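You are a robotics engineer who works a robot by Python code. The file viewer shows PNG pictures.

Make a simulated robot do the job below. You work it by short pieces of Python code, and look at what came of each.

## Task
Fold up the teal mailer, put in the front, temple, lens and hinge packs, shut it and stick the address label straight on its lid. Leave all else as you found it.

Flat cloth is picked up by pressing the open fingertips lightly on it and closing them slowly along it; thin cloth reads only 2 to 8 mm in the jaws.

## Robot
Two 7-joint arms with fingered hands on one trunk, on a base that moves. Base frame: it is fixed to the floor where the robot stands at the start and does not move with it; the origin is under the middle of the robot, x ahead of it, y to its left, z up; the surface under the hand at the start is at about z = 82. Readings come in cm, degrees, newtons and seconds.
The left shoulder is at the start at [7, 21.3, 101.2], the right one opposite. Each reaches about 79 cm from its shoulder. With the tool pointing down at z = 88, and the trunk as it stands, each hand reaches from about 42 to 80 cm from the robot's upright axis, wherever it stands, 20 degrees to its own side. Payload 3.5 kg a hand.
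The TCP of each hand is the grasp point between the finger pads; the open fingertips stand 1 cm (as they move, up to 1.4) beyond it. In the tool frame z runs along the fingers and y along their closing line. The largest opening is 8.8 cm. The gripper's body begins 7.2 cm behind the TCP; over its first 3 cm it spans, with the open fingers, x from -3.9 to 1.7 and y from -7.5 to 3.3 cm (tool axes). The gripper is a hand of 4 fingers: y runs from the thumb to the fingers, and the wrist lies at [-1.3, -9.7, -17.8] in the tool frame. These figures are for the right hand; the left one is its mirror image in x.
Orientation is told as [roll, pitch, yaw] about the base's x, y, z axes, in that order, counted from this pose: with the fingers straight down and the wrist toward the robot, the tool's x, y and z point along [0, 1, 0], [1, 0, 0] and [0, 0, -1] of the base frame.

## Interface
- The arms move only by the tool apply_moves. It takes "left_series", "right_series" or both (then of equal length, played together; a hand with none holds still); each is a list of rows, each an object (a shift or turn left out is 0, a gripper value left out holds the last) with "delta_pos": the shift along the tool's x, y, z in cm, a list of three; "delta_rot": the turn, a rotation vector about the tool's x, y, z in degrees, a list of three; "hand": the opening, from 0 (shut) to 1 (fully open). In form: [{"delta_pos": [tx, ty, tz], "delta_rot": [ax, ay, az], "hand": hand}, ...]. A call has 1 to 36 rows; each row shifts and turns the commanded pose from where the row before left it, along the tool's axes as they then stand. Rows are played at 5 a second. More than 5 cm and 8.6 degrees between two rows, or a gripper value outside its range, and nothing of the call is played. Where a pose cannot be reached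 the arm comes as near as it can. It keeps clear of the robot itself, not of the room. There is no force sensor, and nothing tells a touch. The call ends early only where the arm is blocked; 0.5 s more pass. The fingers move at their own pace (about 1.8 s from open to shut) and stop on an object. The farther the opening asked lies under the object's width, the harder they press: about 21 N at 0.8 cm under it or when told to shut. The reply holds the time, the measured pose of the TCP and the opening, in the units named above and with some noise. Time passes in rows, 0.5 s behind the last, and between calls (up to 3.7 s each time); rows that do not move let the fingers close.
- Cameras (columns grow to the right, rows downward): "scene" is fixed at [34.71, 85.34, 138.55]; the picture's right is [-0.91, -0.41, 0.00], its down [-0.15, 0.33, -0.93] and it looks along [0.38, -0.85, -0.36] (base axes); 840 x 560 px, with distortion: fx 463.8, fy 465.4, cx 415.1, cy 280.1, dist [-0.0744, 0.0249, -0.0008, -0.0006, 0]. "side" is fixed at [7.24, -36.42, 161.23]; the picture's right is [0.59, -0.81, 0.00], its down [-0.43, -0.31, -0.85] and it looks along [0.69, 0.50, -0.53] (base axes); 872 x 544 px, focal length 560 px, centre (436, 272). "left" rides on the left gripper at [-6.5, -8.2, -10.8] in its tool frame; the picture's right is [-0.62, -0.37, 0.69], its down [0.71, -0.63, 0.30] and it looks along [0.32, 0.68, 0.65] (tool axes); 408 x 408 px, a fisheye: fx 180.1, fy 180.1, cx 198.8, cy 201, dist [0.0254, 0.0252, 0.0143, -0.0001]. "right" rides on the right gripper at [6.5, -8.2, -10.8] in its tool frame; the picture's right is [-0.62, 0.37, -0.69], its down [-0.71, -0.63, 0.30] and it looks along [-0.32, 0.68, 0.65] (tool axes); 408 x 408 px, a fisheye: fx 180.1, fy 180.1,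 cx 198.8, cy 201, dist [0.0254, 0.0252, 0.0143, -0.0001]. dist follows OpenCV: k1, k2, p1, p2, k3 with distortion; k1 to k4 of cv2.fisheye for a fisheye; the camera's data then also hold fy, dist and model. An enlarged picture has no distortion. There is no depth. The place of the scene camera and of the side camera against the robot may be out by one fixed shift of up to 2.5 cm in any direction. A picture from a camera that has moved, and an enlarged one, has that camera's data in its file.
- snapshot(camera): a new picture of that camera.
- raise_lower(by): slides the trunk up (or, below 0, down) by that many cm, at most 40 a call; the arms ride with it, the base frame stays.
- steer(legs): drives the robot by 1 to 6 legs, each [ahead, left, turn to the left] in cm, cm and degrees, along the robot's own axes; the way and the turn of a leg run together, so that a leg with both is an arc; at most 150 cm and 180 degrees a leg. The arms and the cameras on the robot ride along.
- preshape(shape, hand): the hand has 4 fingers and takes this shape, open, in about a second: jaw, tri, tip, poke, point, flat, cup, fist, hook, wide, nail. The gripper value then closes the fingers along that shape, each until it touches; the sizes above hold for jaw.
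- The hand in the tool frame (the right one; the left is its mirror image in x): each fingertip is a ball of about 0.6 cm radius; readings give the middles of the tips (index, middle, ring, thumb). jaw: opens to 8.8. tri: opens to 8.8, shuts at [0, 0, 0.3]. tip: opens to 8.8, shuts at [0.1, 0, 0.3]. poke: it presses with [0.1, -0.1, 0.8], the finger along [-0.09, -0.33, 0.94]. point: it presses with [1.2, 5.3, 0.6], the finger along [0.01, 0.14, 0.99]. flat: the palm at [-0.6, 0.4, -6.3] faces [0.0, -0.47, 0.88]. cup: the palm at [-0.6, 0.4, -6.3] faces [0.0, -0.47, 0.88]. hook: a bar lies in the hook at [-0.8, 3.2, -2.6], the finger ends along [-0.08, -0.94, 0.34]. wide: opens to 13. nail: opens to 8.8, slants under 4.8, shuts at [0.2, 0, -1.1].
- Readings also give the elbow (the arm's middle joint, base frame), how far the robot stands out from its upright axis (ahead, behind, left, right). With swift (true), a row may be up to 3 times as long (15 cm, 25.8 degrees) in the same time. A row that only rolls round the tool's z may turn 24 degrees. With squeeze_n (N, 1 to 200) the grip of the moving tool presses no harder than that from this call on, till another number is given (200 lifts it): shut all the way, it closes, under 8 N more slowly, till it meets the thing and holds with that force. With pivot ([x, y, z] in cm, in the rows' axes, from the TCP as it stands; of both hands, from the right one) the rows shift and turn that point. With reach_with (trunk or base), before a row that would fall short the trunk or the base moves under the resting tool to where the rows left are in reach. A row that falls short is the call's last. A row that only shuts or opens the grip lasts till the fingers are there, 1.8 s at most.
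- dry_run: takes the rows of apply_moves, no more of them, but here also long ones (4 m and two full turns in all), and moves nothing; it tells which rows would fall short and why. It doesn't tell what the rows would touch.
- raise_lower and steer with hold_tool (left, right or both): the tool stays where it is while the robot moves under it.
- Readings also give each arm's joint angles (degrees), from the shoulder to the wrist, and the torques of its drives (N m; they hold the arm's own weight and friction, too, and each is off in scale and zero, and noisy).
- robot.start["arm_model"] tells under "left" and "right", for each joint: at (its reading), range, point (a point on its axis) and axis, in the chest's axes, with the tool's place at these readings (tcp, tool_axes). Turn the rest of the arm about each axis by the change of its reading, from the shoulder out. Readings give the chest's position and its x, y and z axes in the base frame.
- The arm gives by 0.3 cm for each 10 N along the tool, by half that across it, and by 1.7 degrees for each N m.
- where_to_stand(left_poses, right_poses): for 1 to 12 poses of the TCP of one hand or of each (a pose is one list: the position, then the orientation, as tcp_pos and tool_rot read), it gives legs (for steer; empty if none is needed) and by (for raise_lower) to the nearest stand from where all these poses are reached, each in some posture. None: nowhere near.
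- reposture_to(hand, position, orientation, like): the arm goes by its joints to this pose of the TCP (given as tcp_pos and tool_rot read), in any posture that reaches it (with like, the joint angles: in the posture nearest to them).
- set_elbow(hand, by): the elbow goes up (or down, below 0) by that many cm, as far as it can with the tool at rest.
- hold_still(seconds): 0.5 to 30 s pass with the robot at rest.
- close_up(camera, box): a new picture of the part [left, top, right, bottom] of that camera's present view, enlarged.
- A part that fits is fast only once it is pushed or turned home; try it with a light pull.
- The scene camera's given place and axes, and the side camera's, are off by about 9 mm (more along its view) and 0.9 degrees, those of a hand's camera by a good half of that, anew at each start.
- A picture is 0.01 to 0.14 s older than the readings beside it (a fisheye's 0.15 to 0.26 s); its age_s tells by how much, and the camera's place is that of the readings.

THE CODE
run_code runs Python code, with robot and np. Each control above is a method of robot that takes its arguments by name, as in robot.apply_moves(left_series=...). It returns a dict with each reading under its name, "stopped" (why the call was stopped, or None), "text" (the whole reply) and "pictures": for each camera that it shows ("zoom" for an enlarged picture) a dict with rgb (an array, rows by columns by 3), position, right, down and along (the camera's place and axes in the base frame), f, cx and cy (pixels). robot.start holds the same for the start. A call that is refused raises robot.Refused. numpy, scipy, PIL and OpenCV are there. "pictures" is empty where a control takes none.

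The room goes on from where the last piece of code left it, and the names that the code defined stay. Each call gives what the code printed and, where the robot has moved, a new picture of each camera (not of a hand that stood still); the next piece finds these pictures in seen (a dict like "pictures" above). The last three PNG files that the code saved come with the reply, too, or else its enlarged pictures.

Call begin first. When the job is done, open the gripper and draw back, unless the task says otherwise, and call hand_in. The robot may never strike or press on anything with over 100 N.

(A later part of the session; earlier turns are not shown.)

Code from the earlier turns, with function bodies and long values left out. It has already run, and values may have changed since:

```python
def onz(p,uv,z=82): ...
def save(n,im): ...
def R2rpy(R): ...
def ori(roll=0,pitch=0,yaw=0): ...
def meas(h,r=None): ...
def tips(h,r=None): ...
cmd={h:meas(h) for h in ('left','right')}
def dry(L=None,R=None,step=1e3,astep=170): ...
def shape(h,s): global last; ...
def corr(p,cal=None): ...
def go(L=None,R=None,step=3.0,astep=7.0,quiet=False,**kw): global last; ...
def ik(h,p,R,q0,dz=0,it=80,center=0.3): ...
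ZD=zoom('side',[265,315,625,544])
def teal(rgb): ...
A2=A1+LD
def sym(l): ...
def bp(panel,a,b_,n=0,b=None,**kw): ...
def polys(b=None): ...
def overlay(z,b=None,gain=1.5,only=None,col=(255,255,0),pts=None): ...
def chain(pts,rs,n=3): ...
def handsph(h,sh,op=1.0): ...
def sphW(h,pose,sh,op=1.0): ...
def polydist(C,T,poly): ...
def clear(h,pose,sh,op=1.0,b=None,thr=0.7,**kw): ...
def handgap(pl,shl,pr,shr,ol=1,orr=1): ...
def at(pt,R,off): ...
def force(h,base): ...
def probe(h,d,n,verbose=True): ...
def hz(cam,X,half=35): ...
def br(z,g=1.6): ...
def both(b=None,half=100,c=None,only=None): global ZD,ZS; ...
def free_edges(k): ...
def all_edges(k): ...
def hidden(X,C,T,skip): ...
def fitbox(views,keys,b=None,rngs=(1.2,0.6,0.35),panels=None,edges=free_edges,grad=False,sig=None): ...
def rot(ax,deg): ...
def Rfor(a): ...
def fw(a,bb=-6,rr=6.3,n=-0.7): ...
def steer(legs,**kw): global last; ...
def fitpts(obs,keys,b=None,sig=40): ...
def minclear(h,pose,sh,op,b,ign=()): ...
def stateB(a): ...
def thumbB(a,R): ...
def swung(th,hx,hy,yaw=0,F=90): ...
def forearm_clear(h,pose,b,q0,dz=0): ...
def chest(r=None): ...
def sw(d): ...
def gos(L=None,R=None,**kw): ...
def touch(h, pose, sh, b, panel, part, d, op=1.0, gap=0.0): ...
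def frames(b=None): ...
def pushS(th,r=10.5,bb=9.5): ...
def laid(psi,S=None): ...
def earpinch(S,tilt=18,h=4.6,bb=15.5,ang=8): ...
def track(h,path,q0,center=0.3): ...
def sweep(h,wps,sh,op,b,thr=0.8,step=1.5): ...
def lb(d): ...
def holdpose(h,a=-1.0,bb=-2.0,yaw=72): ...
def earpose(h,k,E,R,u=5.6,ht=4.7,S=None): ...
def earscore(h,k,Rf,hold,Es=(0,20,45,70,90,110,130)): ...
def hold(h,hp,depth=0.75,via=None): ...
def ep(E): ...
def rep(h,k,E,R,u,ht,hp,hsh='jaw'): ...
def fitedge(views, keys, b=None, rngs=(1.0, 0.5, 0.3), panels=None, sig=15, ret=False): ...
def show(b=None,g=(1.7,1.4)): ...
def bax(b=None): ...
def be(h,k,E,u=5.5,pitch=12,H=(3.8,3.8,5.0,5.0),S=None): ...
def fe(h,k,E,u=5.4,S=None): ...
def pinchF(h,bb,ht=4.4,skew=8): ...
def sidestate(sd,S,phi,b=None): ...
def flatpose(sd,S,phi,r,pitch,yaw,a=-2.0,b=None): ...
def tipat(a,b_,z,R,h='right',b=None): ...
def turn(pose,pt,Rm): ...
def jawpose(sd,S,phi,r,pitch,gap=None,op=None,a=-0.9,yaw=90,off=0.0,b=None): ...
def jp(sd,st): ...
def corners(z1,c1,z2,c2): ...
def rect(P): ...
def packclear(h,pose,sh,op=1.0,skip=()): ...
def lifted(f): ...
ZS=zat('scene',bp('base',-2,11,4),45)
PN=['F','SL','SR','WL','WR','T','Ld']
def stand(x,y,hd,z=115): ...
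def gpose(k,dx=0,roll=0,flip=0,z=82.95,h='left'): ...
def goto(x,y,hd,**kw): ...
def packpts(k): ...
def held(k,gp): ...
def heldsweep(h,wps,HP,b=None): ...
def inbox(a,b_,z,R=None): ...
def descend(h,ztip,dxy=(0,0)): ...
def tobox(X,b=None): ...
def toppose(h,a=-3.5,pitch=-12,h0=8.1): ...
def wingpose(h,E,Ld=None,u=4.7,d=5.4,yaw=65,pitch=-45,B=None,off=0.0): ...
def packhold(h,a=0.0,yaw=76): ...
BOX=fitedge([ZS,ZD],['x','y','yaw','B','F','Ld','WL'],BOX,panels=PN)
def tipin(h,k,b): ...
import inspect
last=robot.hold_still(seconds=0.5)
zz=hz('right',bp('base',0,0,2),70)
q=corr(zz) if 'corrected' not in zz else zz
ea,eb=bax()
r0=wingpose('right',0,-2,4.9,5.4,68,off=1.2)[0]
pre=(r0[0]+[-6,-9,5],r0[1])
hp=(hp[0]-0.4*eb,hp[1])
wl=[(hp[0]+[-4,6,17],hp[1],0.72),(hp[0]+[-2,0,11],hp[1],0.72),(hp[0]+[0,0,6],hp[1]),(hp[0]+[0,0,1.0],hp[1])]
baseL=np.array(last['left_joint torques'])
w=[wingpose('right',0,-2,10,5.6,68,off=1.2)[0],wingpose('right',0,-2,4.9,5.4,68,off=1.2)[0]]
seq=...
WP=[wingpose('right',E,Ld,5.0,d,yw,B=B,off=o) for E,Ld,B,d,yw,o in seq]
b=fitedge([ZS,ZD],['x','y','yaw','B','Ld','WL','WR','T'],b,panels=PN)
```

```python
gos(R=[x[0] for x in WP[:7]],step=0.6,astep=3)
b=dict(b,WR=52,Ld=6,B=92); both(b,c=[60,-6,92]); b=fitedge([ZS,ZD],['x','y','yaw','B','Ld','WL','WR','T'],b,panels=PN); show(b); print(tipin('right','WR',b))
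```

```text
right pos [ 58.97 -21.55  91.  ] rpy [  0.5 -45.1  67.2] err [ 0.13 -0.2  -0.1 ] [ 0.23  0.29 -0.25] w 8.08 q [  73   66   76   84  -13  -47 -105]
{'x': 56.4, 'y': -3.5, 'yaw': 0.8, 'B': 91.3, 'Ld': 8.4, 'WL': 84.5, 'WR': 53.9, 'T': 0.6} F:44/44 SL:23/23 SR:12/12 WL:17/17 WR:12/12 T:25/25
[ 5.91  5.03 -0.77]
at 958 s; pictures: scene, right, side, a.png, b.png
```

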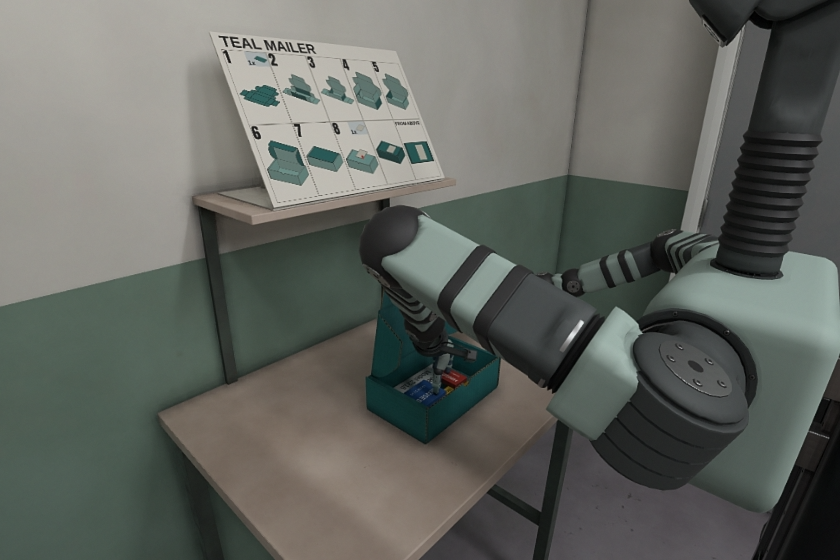

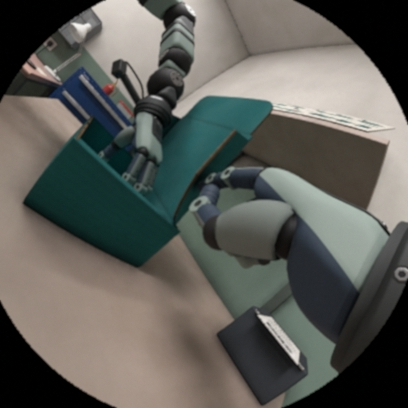

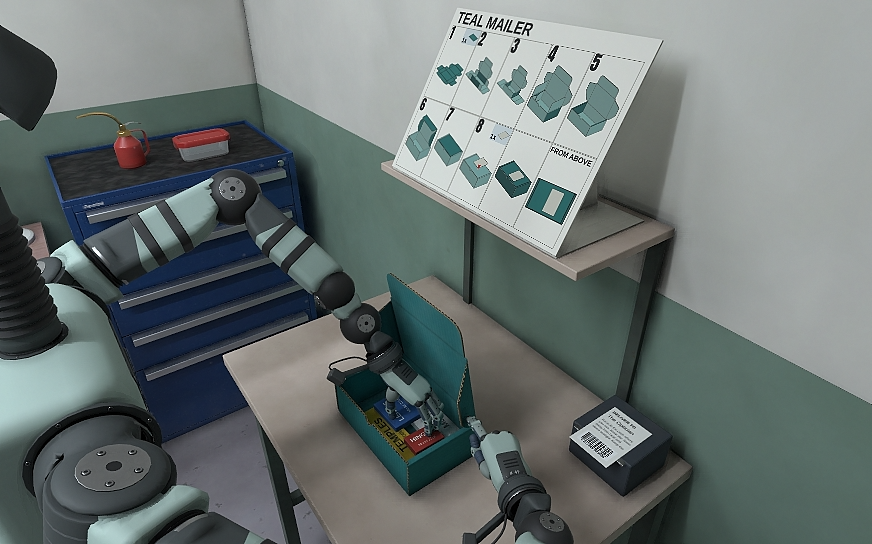

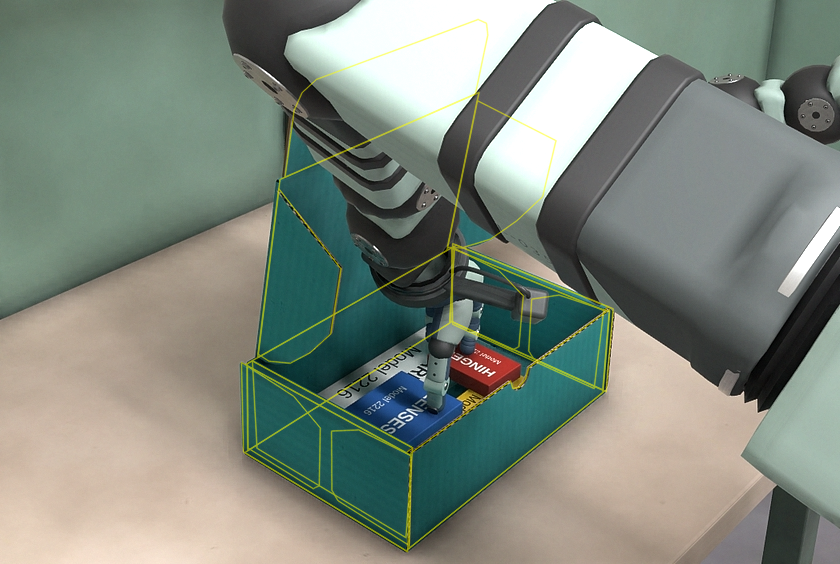

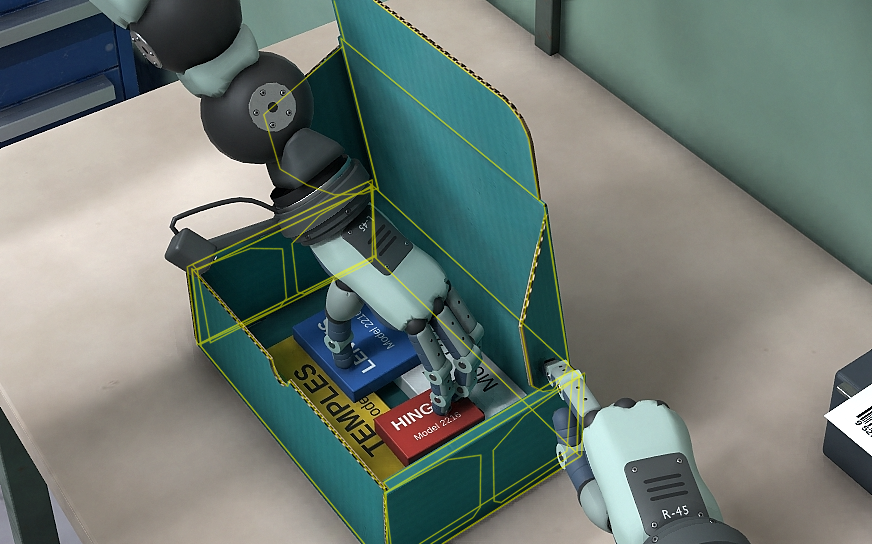

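```python
gos(R=[x[0] for x in WP[7:13]],step=0.6,astep=3)
b=dict(b,WR=112,Ld=0,B=90.5); both(b,c=[60,-6,92]); b=fitedge([ZS,ZD],['x','y','yaw','B','Ld','WL','WR','T'],b,panels=PN); show(b); print(tipin('right','WR',b))
```

```text
right pos [ 58.15 -16.8   92.83] rpy [ -0.2 -45.2  57.8] err [ 0.12 -0.23  0.08] [ 0.09 -0.23 -0.14] w 8.08 q [  75   69   75  103  -14  -23 -106]
{'x': 56.4, 'y': -3.5, 'yaw': 0.8, 'B': 90.3, 'Ld': -1.8, 'WL': 85.3, 'WR': 112.0, 'T': 0.9} F:44/44 SL:24/24 SR:12/12 WL:22/23 WR:14/15 T:20/20
[ 6.9   4.92 -0.85]
at 960 s; pictures: scene, right, side, a.png, b.png
```

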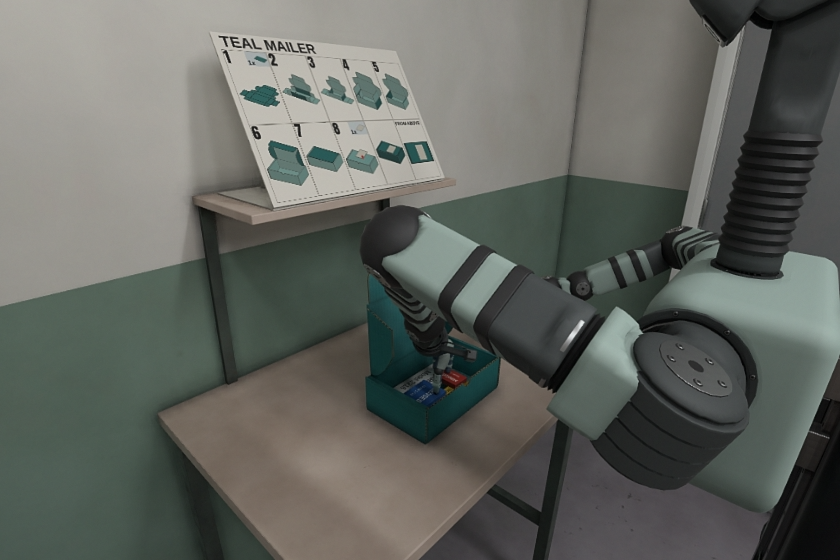

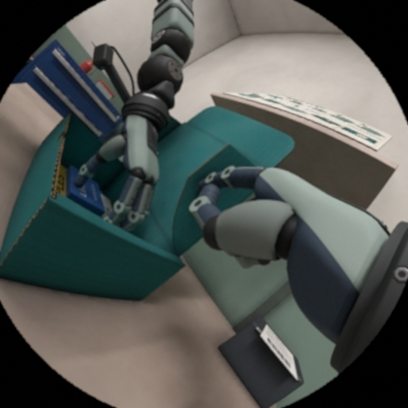

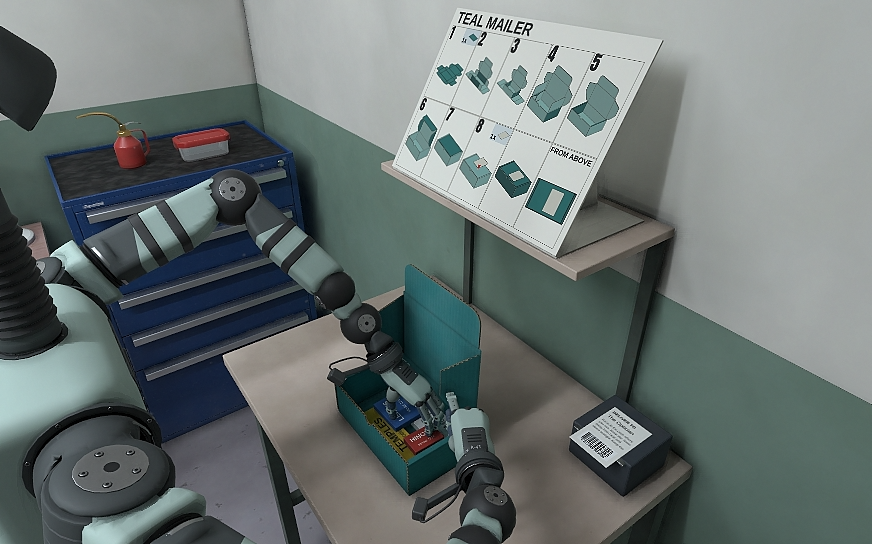

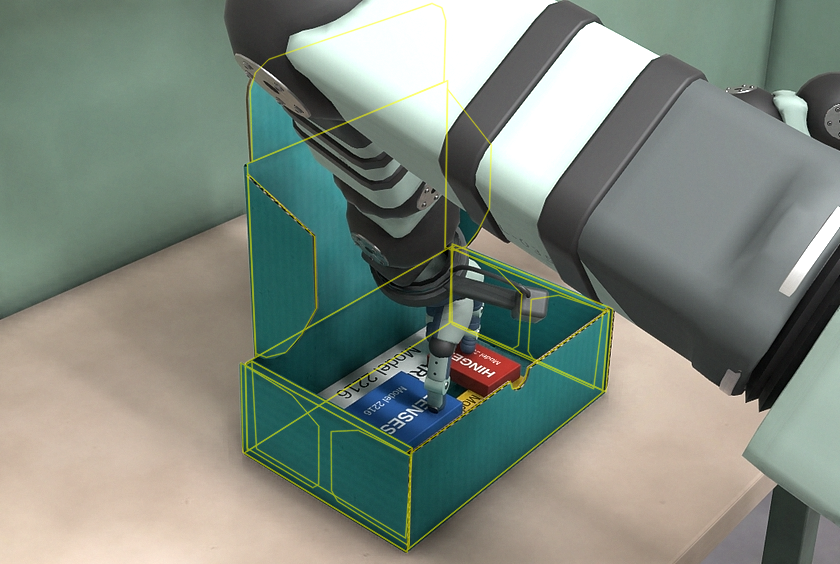

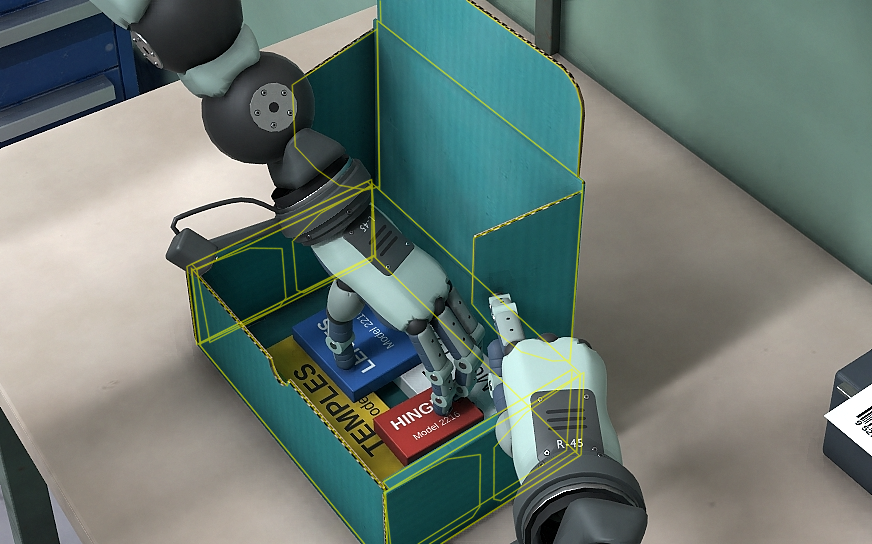

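```python
gos(R=[WP[13][0]],step=0.5,astep=3,quiet=True)
last=robot.hold_still(seconds=0.5)
b=dict(b,WR=119); both(b,c=[60,-6,92]); b=fitedge([ZS,ZD],['x','y','yaw','B','Ld','WL','WR','T'],b,panels=PN)
w=[wingpose('right',E,Ld,5.0,d,yw,B=B)[0] for E,Ld,B,d,yw in[(112,0,90,7,57),(104,0,90.5,6.9,59),(92,1,91,6.8,61),(80,1,92,6.6,63),(66,1,92,6.4,65)]]
gos(R=w,step=1.0,astep=4)
b=dict(b,WR=85,Ld=0); both(b,c=[60,-3.5,92]); b=fitedge([ZS,ZD],['x','y','yaw','B','Ld','WL','WR','T'],b,panels=PN); show(b)
```

```text
{'x': 56.4, 'y': -3.5, 'yaw': 0.8, 'B': 90.6, 'Ld': -3.0, 'WL': 85.0, 'WR': 120.8, 'T': 0.3} F:44/44 SL:24/24 SR:12/12 WL:25/25 WR:10/10 T:21/21
right pos [ 58.68 -20.62  91.96] rpy [  0.3 -45.1  65.7] err [ 0.02 -0.04  0.05] [0.18 0.15 0.11] w 8.05 q [  72   67   79   89  -11  -42 -106]
{'x': 56.4, 'y': -3.5, 'yaw': 0.8, 'B': 90.9, 'Ld': -0.9, 'WL': 85.0, 'WR': 80.9, 'T': 0.8} F:44/44 SL:24/24 SR:10/10 WL:23/23 WR:14/14 T:24/24
at 964 s; pictures: scene, right, side, a.png, b.png
```

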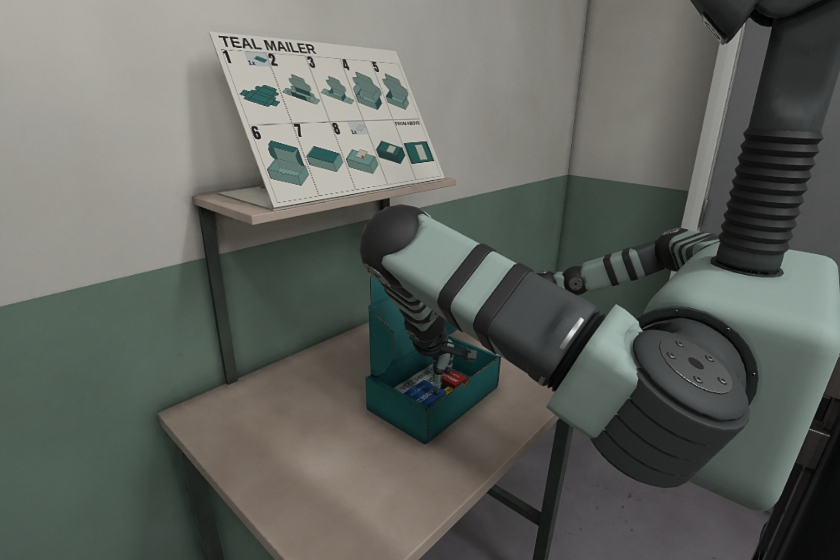

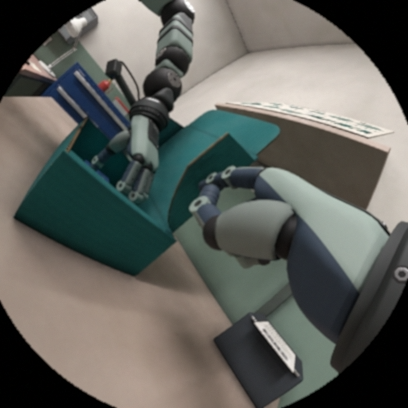

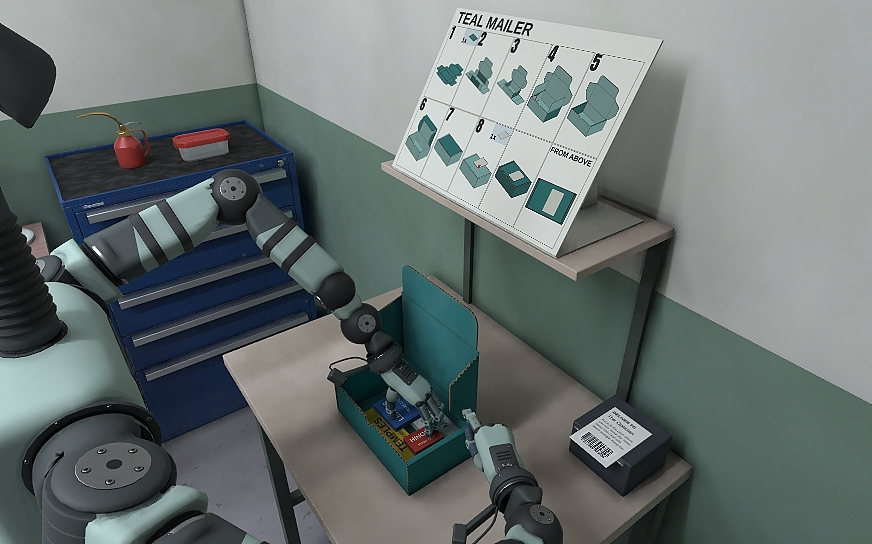

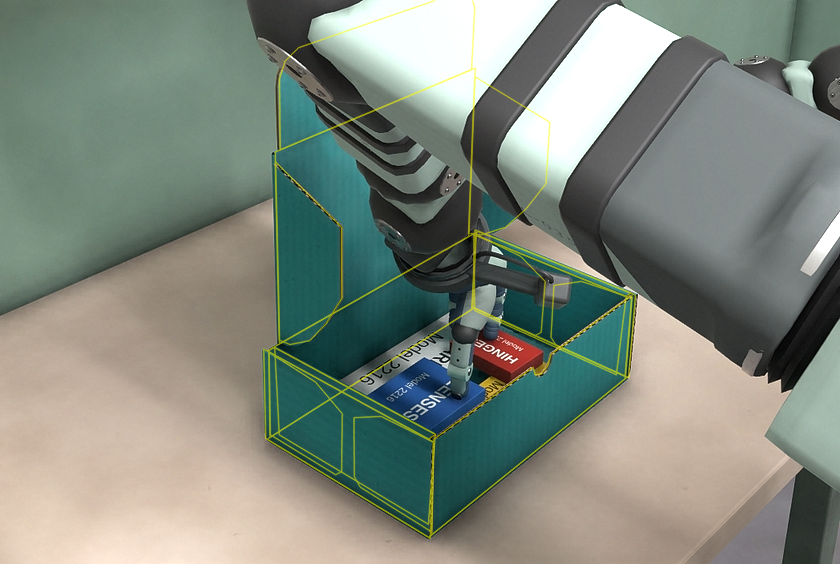

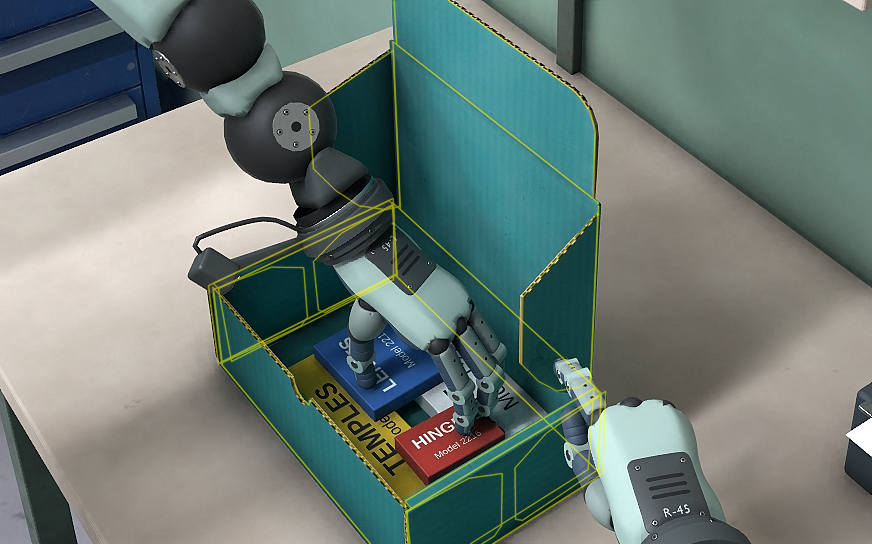

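```python
seq=[(80,1,92,6.6,63),(92,1,91,6.8,61),(104,0,90.5,6.9,59),(113,0,90,7,57),(120,-0.5,90,7,55),(126,-1,90,7,54)]
w=[wingpose('right',E,Ld,5.0,d,yw,B=B)[0] for E,Ld,B,d,yw in seq]
print(handgap(meas('left'),'jaw',w[-1],'point',0.72,1), clear('right',w[-1],'point',b=wingpose('right',126,-1,5.0,7,54,B=90)[1]),clear('left',meas('left'),'jaw',0.72,b=dict(b,WR=126),thr=2))
gos(R=w,step=0.7,astep=3,quiet=True)
last=robot.hold_still(seconds=0.5)
b=dict(b,WR=125,Ld=-3); both(b,c=[60,-6,92]); b=fitedge([ZS,ZD],['x','y','yaw','B','Ld','WL','WR','T'],b,panels=PN); print(tipin('right','WR',b))
w=[wingpose('right',E,Ld,5.0,d,yw,B=B)[0] for E,Ld,B,d,yw in[(119,-.5,90,7,55),(112,0,90,7,57),(104,0,90.5,6.9,59),(92,1,91,6.8,61),(80,1,92,6.6,63),(66,1,92,6.4,65)]]
gos(R=w,step=1.0,astep=4)
b=dict(b,WR=85,Ld=0); both(b,c=[60,-3.5,92]); zr=hz('right',bp('WR',22,-14,b=b),60); b=fitedge([ZS,ZD],['x','y','yaw','B','Ld','WL','WR','T'],b,panels=PN); show(b); save('c.png',overlay(zr,b,1.6))
```

```text
(4.6, 'palm', 'index') {'index-WR': -0.0} {'wrist-WL': 1.2}
{'x': 56.4, 'y': -3.5, 'yaw': 0.8, 'B': 90.6, 'Ld': -1.9, 'WL': 84.9, 'WR': 128.2, 'T': 0.3} F:44/44 SL:24/24 SR:12/12 WL:23/24 WR:9/9 T:20/20
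[ 6.76  4.97 -1.02]
right pos [ 58.74 -20.62  91.85] rpy [  0.  -45.4  65.6] err [ 0.07 -0.04 -0.06] [ 0.36 -0.16 -0.2 ] w 0.01 q [  73   67   77   89  -13  -42 -106]
{'x': 56.4, 'y': -3.5, 'yaw': 0.8, 'B': 90.8, 'Ld': -0.9, 'WL': 85.0, 'WR': 89.1, 'T': 0.8} F:44/44 SL:23/23 SR:10/10 WL:23/23 WR:15/15 T:24/24
at 969 s; pictures: scene, right, side, a.png, b.png, c.png
```

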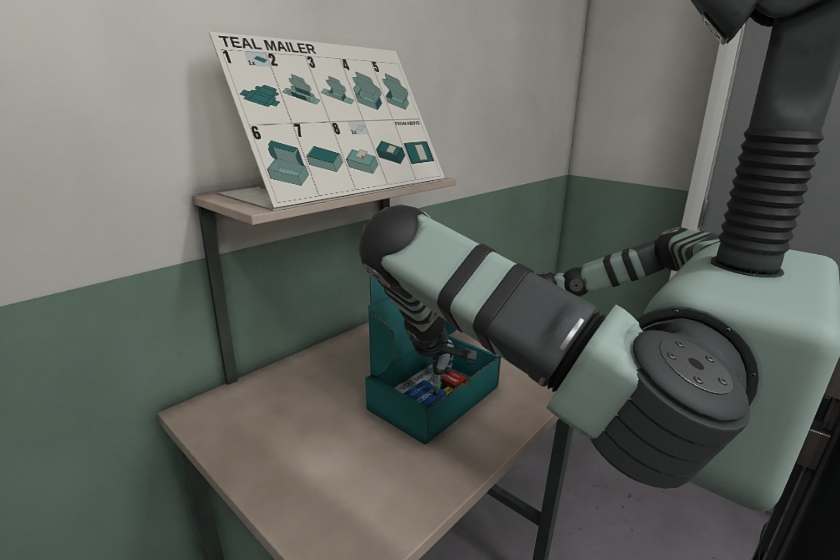

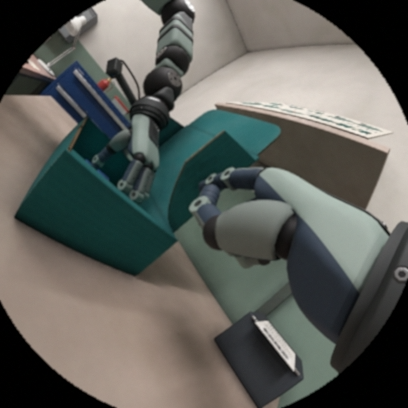

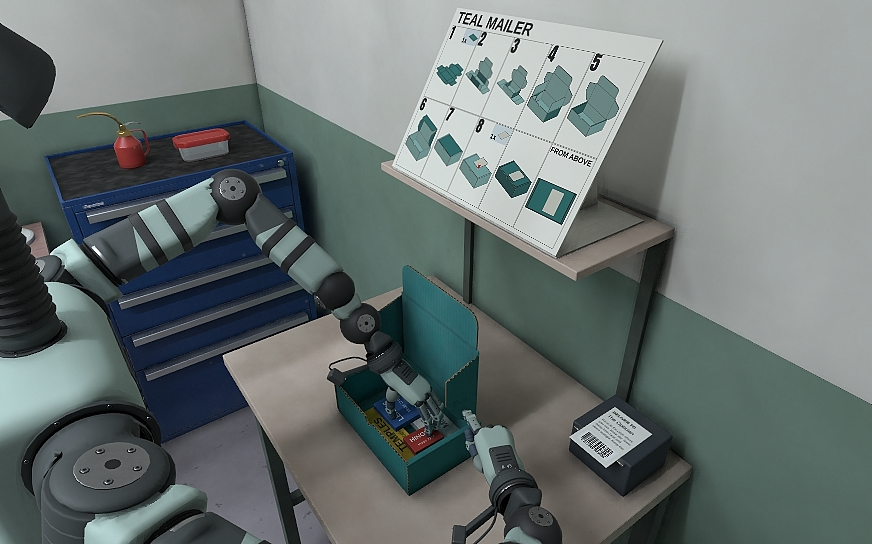

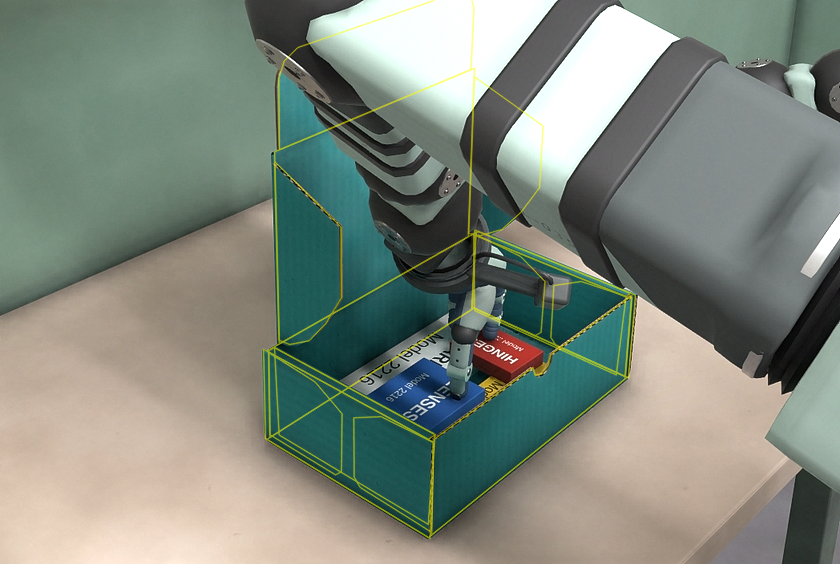

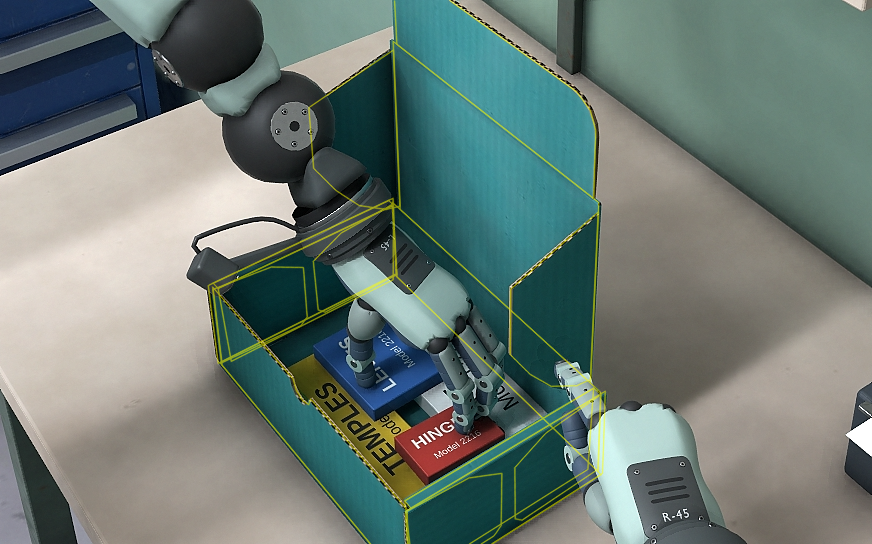

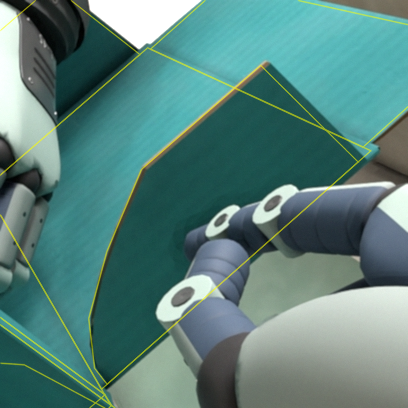

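```python
BOX.update({k:b[k] for k in('x','y','yaw','B','Ld','WL','WR','T')})
pl,Rl=cmd['left']; pr,Rr=cmd['right']
wr=[(pr+[-3,-4,3],Rr),(pr+[-8,-6,12],Rr)]
wl=[(pl+[0,0,2],Rl),(pl+[-1,0,7],Rl),(pl+[-3,0,11.5],Rl),(pl+[-9,10,15],Rl),(pl+[-9,24,15],Rl)]
print(sweep('left',wl,'jaw',0.72,BOX),sweep('right',wr,'point',1,BOX))
gos(R=wr,step=2.5,quiet=True)
gos(L=wl[:1],step=0.7,quiet=True)
gos(L=wl[1:],step=2.5)
shape('right','jaw')
b=dict(BOX); both(b,115,c=[60,-3.5,95]); b=fitedge([ZS,ZD],['x','y','yaw','F','B','Ld','WL','WR','T'],b,panels=PN); show(b); BOX.update(b); print(chest())
```

```text
{} {}
left pos [46.97 18.95 99.63] rpy [  0.   -0.1 -65.3] err [-0.05  0.04 -0.12] [-0.09 -0.04 -0.1 ] w 6.69 q [152  53  25 125  24 -22 -83]
right jaw [[0.55, 4.97, 0.28], [-0.97, 4.25, 0.45], [-2.31, 4.63, 0.16], [0.12, -4.53, 0.3]] None
{'x': 56.3, 'y': -3.5, 'yaw': 0.5, 'F': 90.6, 'B': 90.3, 'Ld': -0.3, 'WL': 85.0, 'WR': 89.7, 'T': 1.1} F:31/31 SL:24/24 SR:3/3 WL:17/18 WR:12/12 T:25/26
(array([  6.13,   0.08, 115.29]), array([[ 1.  , -0.01,  0.  ],
       [ 0.01,  1.  , -0.  ],
       [-0.  ,  0.  ,  1.  ]]))
at 978 s; pictures: scene, right, left, side, a.png, b.png
```

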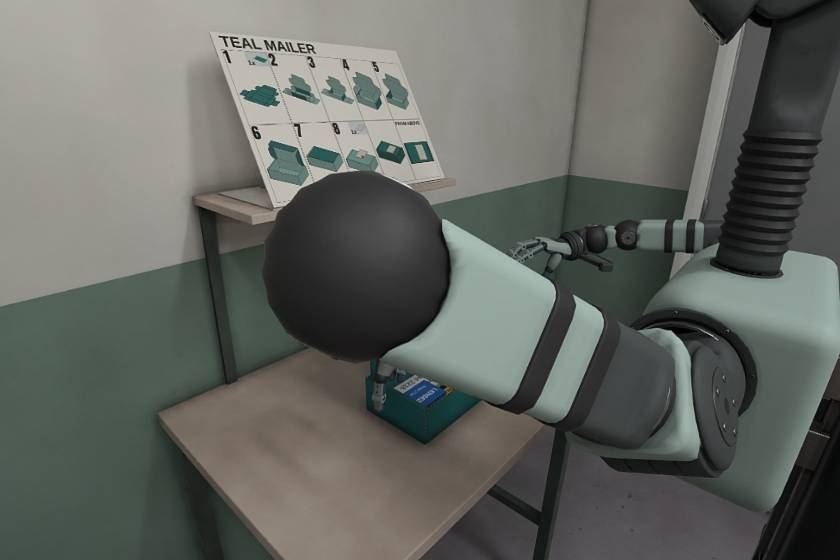

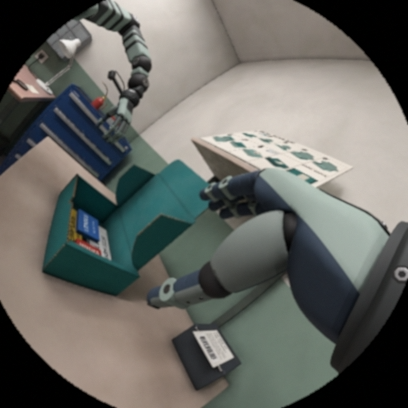

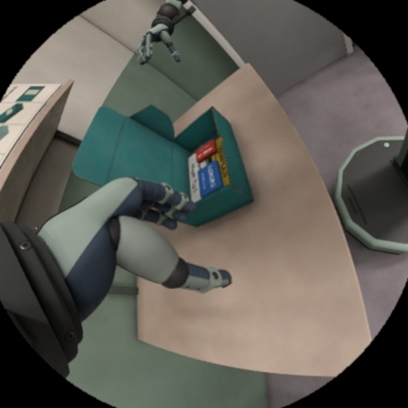

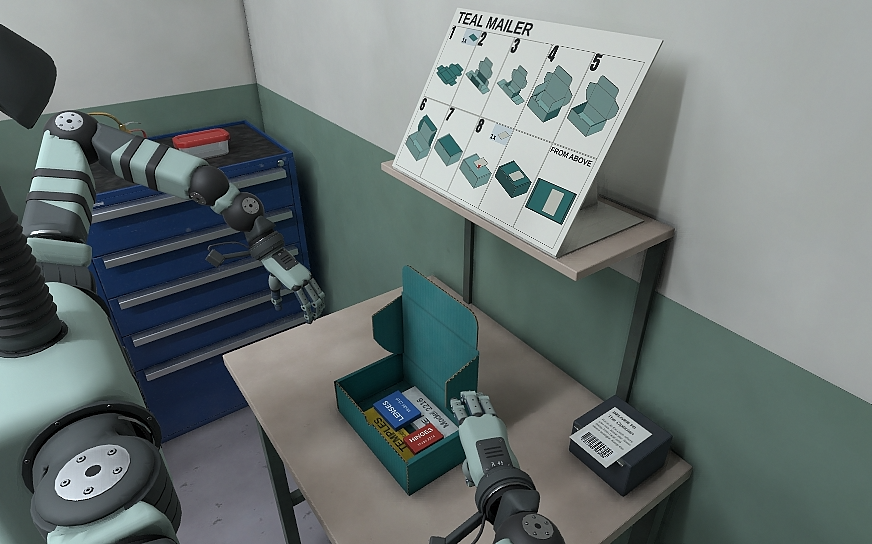

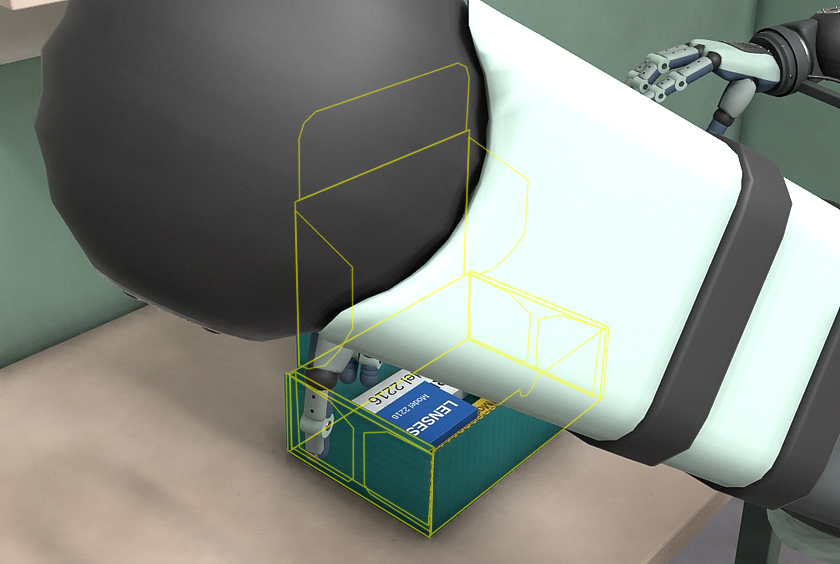

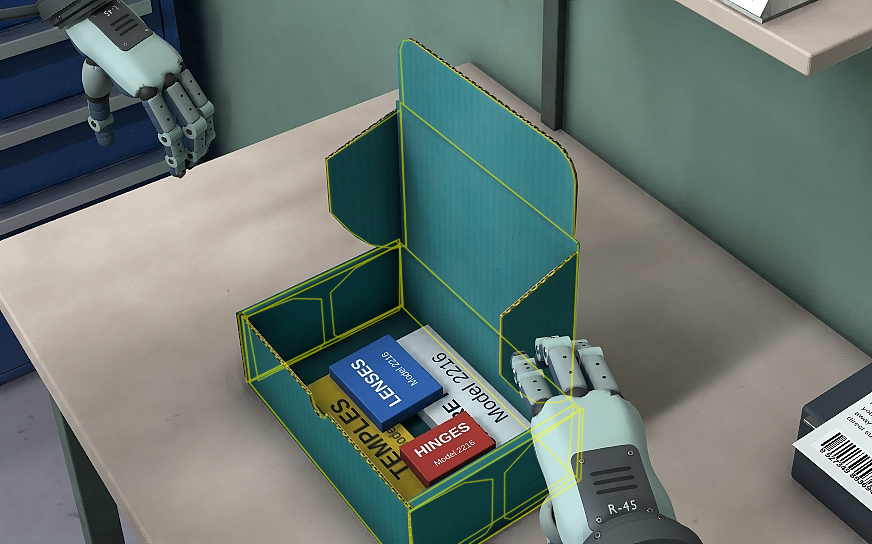

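```python
def tuckpinch(T,Ld,pitch,r=4.7,bb=-2.0,yaw=0,B=None):
    S=dict(BOX,T=T,Ld=Ld)
    if B is not None: S['B']=B
    R=ori(0,pitch,BOX['yaw']+yaw)
    return at(bp('T',A2+r,bb,0,b=S),R,(0,-0.05,0.3)),S
seqT=[(1,0,0),(10,2,-10),(20,3,-20),(30,4,-30),(40,4,-40),(50,4,-49),(60,4,-58),(70,3,-66),(80,2,-74),(90,1,-82),(98,0,-88)]
TP=[tuckpinch(*s) for s in seqT]
q=np.array(last['right_joint angles'])
p0=TP[0][0]
app=[(np.array([50,-22,112.]),ori(0,-25,35)),(p0[0]+[-4,-2,7],ori(0,-8,8)),(p0[0]+[0,0,5],p0[1]),p0]
for p_ in app+[t[0] for t in TP]:
    q,e,m,P=ik('right',p_[0],p_[1],q); print(p_[0],np.round(q).astype(int),round(e,2),round(m),P[3],P[5])
print(sweep('right',app,'jaw',0.4,BOX,thr=1.5))
for p_,S in TP: print(S['T'],clear('right',p_,'jaw',0.0,b=S,thr=1.0))
print(dry(R=app+[t[0] for t in TP])[:400])
```

```text
[ 50. -22. 112.] [124  86  89 134  52  -4 -65] 0.0 10 [ 17.57 -50.28 118.05] [ 37.37 -32.38 124.03]
[ 59.6   -7.43 116.12] [144  23  64 101  61  -6 -18] 0.0 23 [ 30.7  -30.02 137.43] [ 47.83 -10.37 132.39]
[ 63.6   -5.43 114.12] [141   8  54  81  58 -19 -16] 0.0 26 [ 32.95 -22.67 137.26] [ 53.93  -6.79 131.91]
[ 63.6   -5.43 109.12] [137  10  54  87  56 -11 -12] 0.0 28 [ 34.61 -23.57 135.55] [ 53.93  -6.79 126.91]
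[ 63.6   -5.43 109.12] [137  10  54  87  56 -11 -12] 0.0 28 [ 34.61 -23.57 135.55] [ 53.93  -6.79 126.91]
[ 62.15  -5.45 109.01] [138  14  58 101  58   5  -5] 0.0 26 [ 33.92 -25.66 135.9 ] [ 49.53  -6.83 124.84]
[ 60.98  -5.46 108.71] [139  14  58 112  60  20   5] 0.0 24 [ 33.55 -25.87 136.23] [ 45.81  -6.87 122.12]
[ 59.89  -5.47 108.25] [141   9  54 121  63  33  19] 0.0 21 [ 33.14 -23.48 137.02] [ 42.62  -6.9  118.81]
[ 59.21  -5.48 107.71] [143  -3  46 126  69  44  41] 0.0 15 [ 32.45 -17.16 137.41] [ 40.37  -6.92 115.11]
[ 58.63  -5.48 107.06] [141 -22  37 128  82  48  73] 0.0 1 [ 31.43  -8.12 134.65] [ 38.87  -6.93 111.42]
[ 58.18  -5.49 106.32] [130 -23  25 128  84  39 113] 16.82 0 [ 35.17  -8.25 130.34] [ 39.6  -11.26 106.76]
[ 58.14  -5.49 105.62] [117 -23  25 125  84  15 129] 31.14 0 [ 37.94  -8.21 125.08] [ 38.   -10.59 101.01]
[ 58.22  -5.49 104.87] [107 -23  25 118  84  -5 131] 40.69 0 [ 39.3   -8.22 120.41] [37.62 -9.26 96.3 ]
[ 58.41  -5.48 104.1 ] [ 98 -23  18 110  84 -12 131] 45.14 0 [ 39.89  -8.48 116.54] [ 38.67 -10.17  92.44]
[ 58.71  -5.48 103.5 ] [113 -23  26 109  84  -5 119] 36.99 0 [ 38.13  -8.07 124.38] [ 42.57  -5.83 100.71]
{}
1 {'index-T': -0.1, 'mid-T': -0.1, 'ring f-T': -0.1, 'thumb-T': -0.1}
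10 {'index-T': -0.1, 'mid-T': -0.1, 'ring f-T': -0.1, 'thumb-T': -0.1}
20 {'index-T': -0.1, 'mid-T': -0.1, 'ring f-T': -0.1, 'thumb-T': -0.1}
30 {'index-T': -0.1, 'mid-T': -0.1, 'ring f-T': -0.1, 'thumb-T': -0.1}
40 {'index-T': -0.1, 'mid-T': -0.1, 'ring f-T': -0.1, 'thumb-T': -0.1}
50 {'index-T': -0.1, 'mid-T': -0.1, 'ring f-T': -0.1, 'thumb-T': -0.1}
60 {'index-T': -0.1, 'mid-T': -0.1, 'ring f-T': -0.1, 'thumb-T': -0.1}
70 {'index-T': -0.1, 'mid-T': -0.1, 'ring f-T': -0.1, 'thumb-T': -0.1}
80 {'index-T': -0.1, 'mid-T': -0.1, 'ring f-T': -0.1, 'thumb-T': -0.1}
90 {'index-T': -0.1, 'mid-T': -0.1, 'ring f-T': -0.1, 'thumb-T': -0.1}
98 {'index-T': -0.1, 'mid-T': -0.1, 'ring f-T': -0.1, 'thumb-T': -0.1}
right hand would fall short: row 11, 12, 13, 14, 15 (row 11: the arm would meet the robot's body; short by 1.0 cm and 10.0 degrees; another posture of the arm reaches the last pose; with reach_with the robot looks for a place from which the rows are in reach)
right fingertips at the last pose, as now bent (base frame): [[65.1, 9.3, 108.4], [64.8, 7.9, 108.5], [64.1, 6.7, 108.5], [64.6, 8.9, 98.5]]
at 980 s; pictures: scene, side
```

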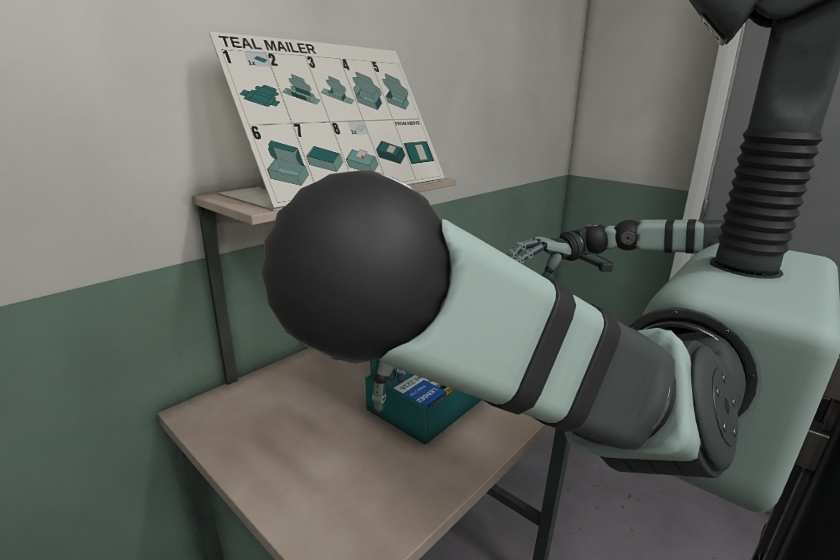

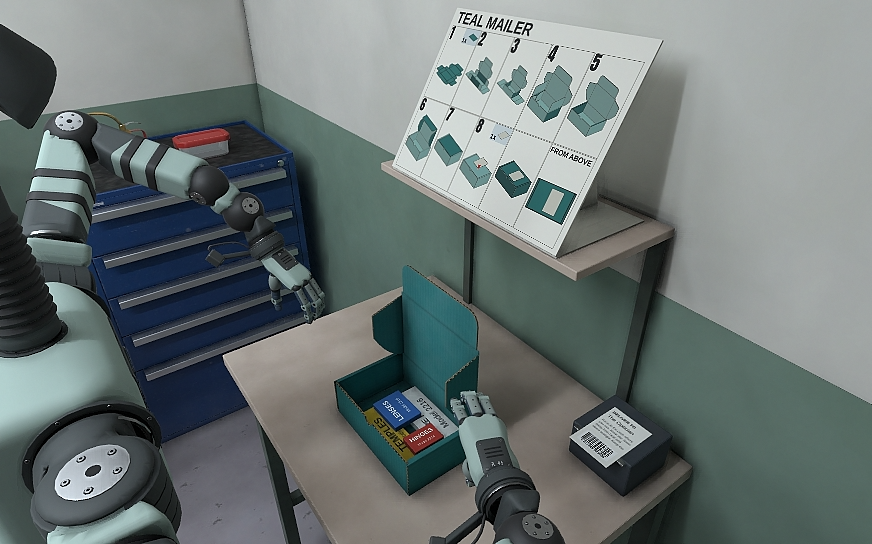

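```python
def tuckpinch(T,Ld,pitch,psi=0,r=4.7,bb=-2.0,B=None):
    S=dict(BOX,T=T,Ld=Ld)
    if B is not None: S['B']=B
    R=ori(0,pitch,BOX['yaw'])@rot([0,1,0],psi)
    return at(bp('T',A2+r,bb,0,b=S),R,(0,-0.05,0.3)),S
print(tuckpinch(0,0,0,30)[0][1][:,2])
def track(h,poses,q0,dz=0):
    q=np.array(q0,float); qs=[]; mm=99; ee=0
    for p_ in poses:
        q,e,m,P=ik(h,p_[0],p_[1],q,dz=dz,it=40); qs.append(q); mm=min(mm,m); ee=max(ee,e)
    return np.array(qs),round(mm),round(ee,1)
for psi,bb in((0,-6),(25,-6),(45,-7),(65,-7.5),(85,-8)):
    ps=[tuckpinch(*s,psi=psi,bb=bb)[0] for s in seqT]
    for q0 in([137,10,54,87,56,-11,-12],[90,60,80,90,0,-30,-60],[60,60,80,90,-30,-30,0],[70,20,10,90,-30,-30,-30]):
        qs,m,e=track('right',ps,q0); print(psi,m,e,np.round(qs[0]).astype(int),np.round(qs[-1]).astype(int),round(np.abs(np.diff(qs,axis=0)).max()))
```

```text
[-0.    0.5  -0.87]
0 0 45.0 [138  16  53  91  56 -10 -16] [ 97 -23  15 110  84  -9 133] 53
0 0 45.0 [134  18  58  90  61  -7 -18] [ 97 -23  15 110  84  -9 133] 53
0 0 45.0 [135  18  58  90  60  -7 -18] [ 97 -23  15 110  84  -9 133] 53
0 0 45.0 [150   3  28  95  29 -19  -1] [ 97 -23  15 110  84  -9 133] 53
25 10 0.0 [129  37  62  98  45  -6 -14] [  40   45   96  111  -66   -4 -140] 42
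25 10 0.0 [123  39  72  97  52  -3 -18] [  40   45   96  111  -66   -4 -140] 42
25 10 0.0 [124  38  70  97  51  -4 -17] [  40   45   96  111  -66   -4 -140] 42
25 10 0.0 [150  16  19 100   4 -13   7] [  40   45   96  111  -66   -4 -140] 41
45 18 0.0 [122  50  64 101  29  -8 -13] [  50   52   89  101  -61  -18 -112] 18
45 18 0.0 [113  52  78 100  37  -6 -17] [  50   52   89  101  -61  -18 -112] 18
45 18 0.0 [115  52  75 100  36  -6 -16] [  50   52   89  101  -61  -18 -112] 18
45 18 0.0 [145  28  16 102 -12 -10   8] [  50   52   89  101  -61  -18 -112] 19
65 25 0.0 [112  58  64 102   9 -11  -9] [ 52  48  93  85 -59 -39 -88] 12
65 25 0.0 [101  60  79 101  17 -10 -14] [ 52  48  93  85 -59 -39 -88] 12
65 25 0.0 [104  59  75 102  15 -10 -12] [ 52  48  93  85 -59 -39 -88] 12
65 25 0.0 [134  41  21 101 -24  -9   7] [ 52  48  93  85 -59 -39 -88] 15
85 26 0.0 [ 99  60  64  99 -15 -14  -3] [ 47  35 112  62 -57 -69 -64] 10
85 26 0.0 [ 87  62  82 100  -6 -15  -7] [ 47  35 112  62 -57 -69 -64] 12
85 26 0.0 [ 91  61  76 100  -9 -15  -6] [ 47  35 112  62 -57 -69 -64] 11
85 26 0.0 [117  50  32  98 -37 -10   9] [ 47  35 112  62 -57 -69 -64] 13
at 980 s; pictures: none, as the robot has not moved
```

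```python
for psi,bb in((45,-2),(45,-4),(52,-2),(40,-3)):
    TP=[tuckpinch(*s,psi=psi,bb=bb,r=4.8) for s in seqT]
    qs,m,e=track('right',[t[0] for t in TP],[115,52,75,100,36,-6,-16]); print(psi,bb,m,e,np.round(qs[0]).astype(int),np.round(qs[-1]).astype(int))
    for op in(0.0,0.35):
        w={}
        for p_,S in TP:
            for k,v in clear('right',p_,'jaw',op,b=S,thr=1.5).items(): w[k]=min(v,w.get(k,9))
        print('   ',op,w)
TP=[tuckpinch(*s,psi=45,bb=-3,r=4.8) for s in seqT]; p0=TP[0][0]
app=[(np.array([52,-23,111.]),ori(0,-25,35)@rot([0,1,0],25)),(p0[0]+[-3,-7,7],p0[1]),(p0[0]+[0,-3,5],p0[1]),p0]
print(sweep('right',app,'jaw',0.4,BOX,thr=1.5))
print(dry(R=app+[t[0] for t in TP])[:400])
```

```text
45 -2 18 0.0 [115  45  74 101  35  -1 -10] [  51   45   87  102  -60  -14 -119]
    0.0 {'palm-T': 1.4, 'index-T': -0.1, 'mid-T': -0.2, 'ring f-T': -0.4, 'thumb-T': -0.1}
    0.35 {'palm-T': 1.4, 'index-T': 1.5, 'mid-T': 1.3, 'ring f-T': 1.2, 'thumb-T': 1.4}
45 -4 18 0.0 [115  47  74 101  35  -3 -12] [  51   48   88  102  -60  -16 -116]
    0.0 {'index-T': -0.1, 'mid-T': -0.2, 'ring f-T': -0.4, 'thumb-T': -0.1}
    0.35 {'index-T': 1.5, 'mid-T': 1.3, 'ring f-T': 1.2, 'thumb-T': 1.4}
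52 -2 21 0.0 [112  48  75 102  28  -2 -10] [  53   45   86   98  -59  -20 -110]
    0.0 {'palm-T': 0.7, 'index-T': -0.1, 'mid-T': -0.2, 'ring f-T': -0.4, 'thumb-T': -0.1, 'palm-WR': 0.6}
    0.35 {'palm-T': 0.7, 'index-T': 1.5, 'mid-T': 1.3, 'ring f-T': 1.1, 'thumb-T': 1.4, 'palm-WR': 0.6}
40 -3 15 0.0 [118  43  73 100  39  -2 -12] [  49   46   89  105  -61  -11 -124]
    0.0 {'index-T': -0.1, 'mid-T': -0.2, 'ring f-T': -0.3, 'thumb-T': -0.1}
    0.35 {'index-T': 1.5, 'mid-T': 1.3, 'ring f-T': 1.2, 'thumb-T': 1.4}
{}
every row is in reach
right fingertips at the last pose, as now bent (base frame): [[64.4, 8.2, 108.4], [65.1, 7.0, 108.5], [65.5, 5.6, 108.4], [64.2, 7.8, 98.5]]
at 982 s; pictures: scene, side
```

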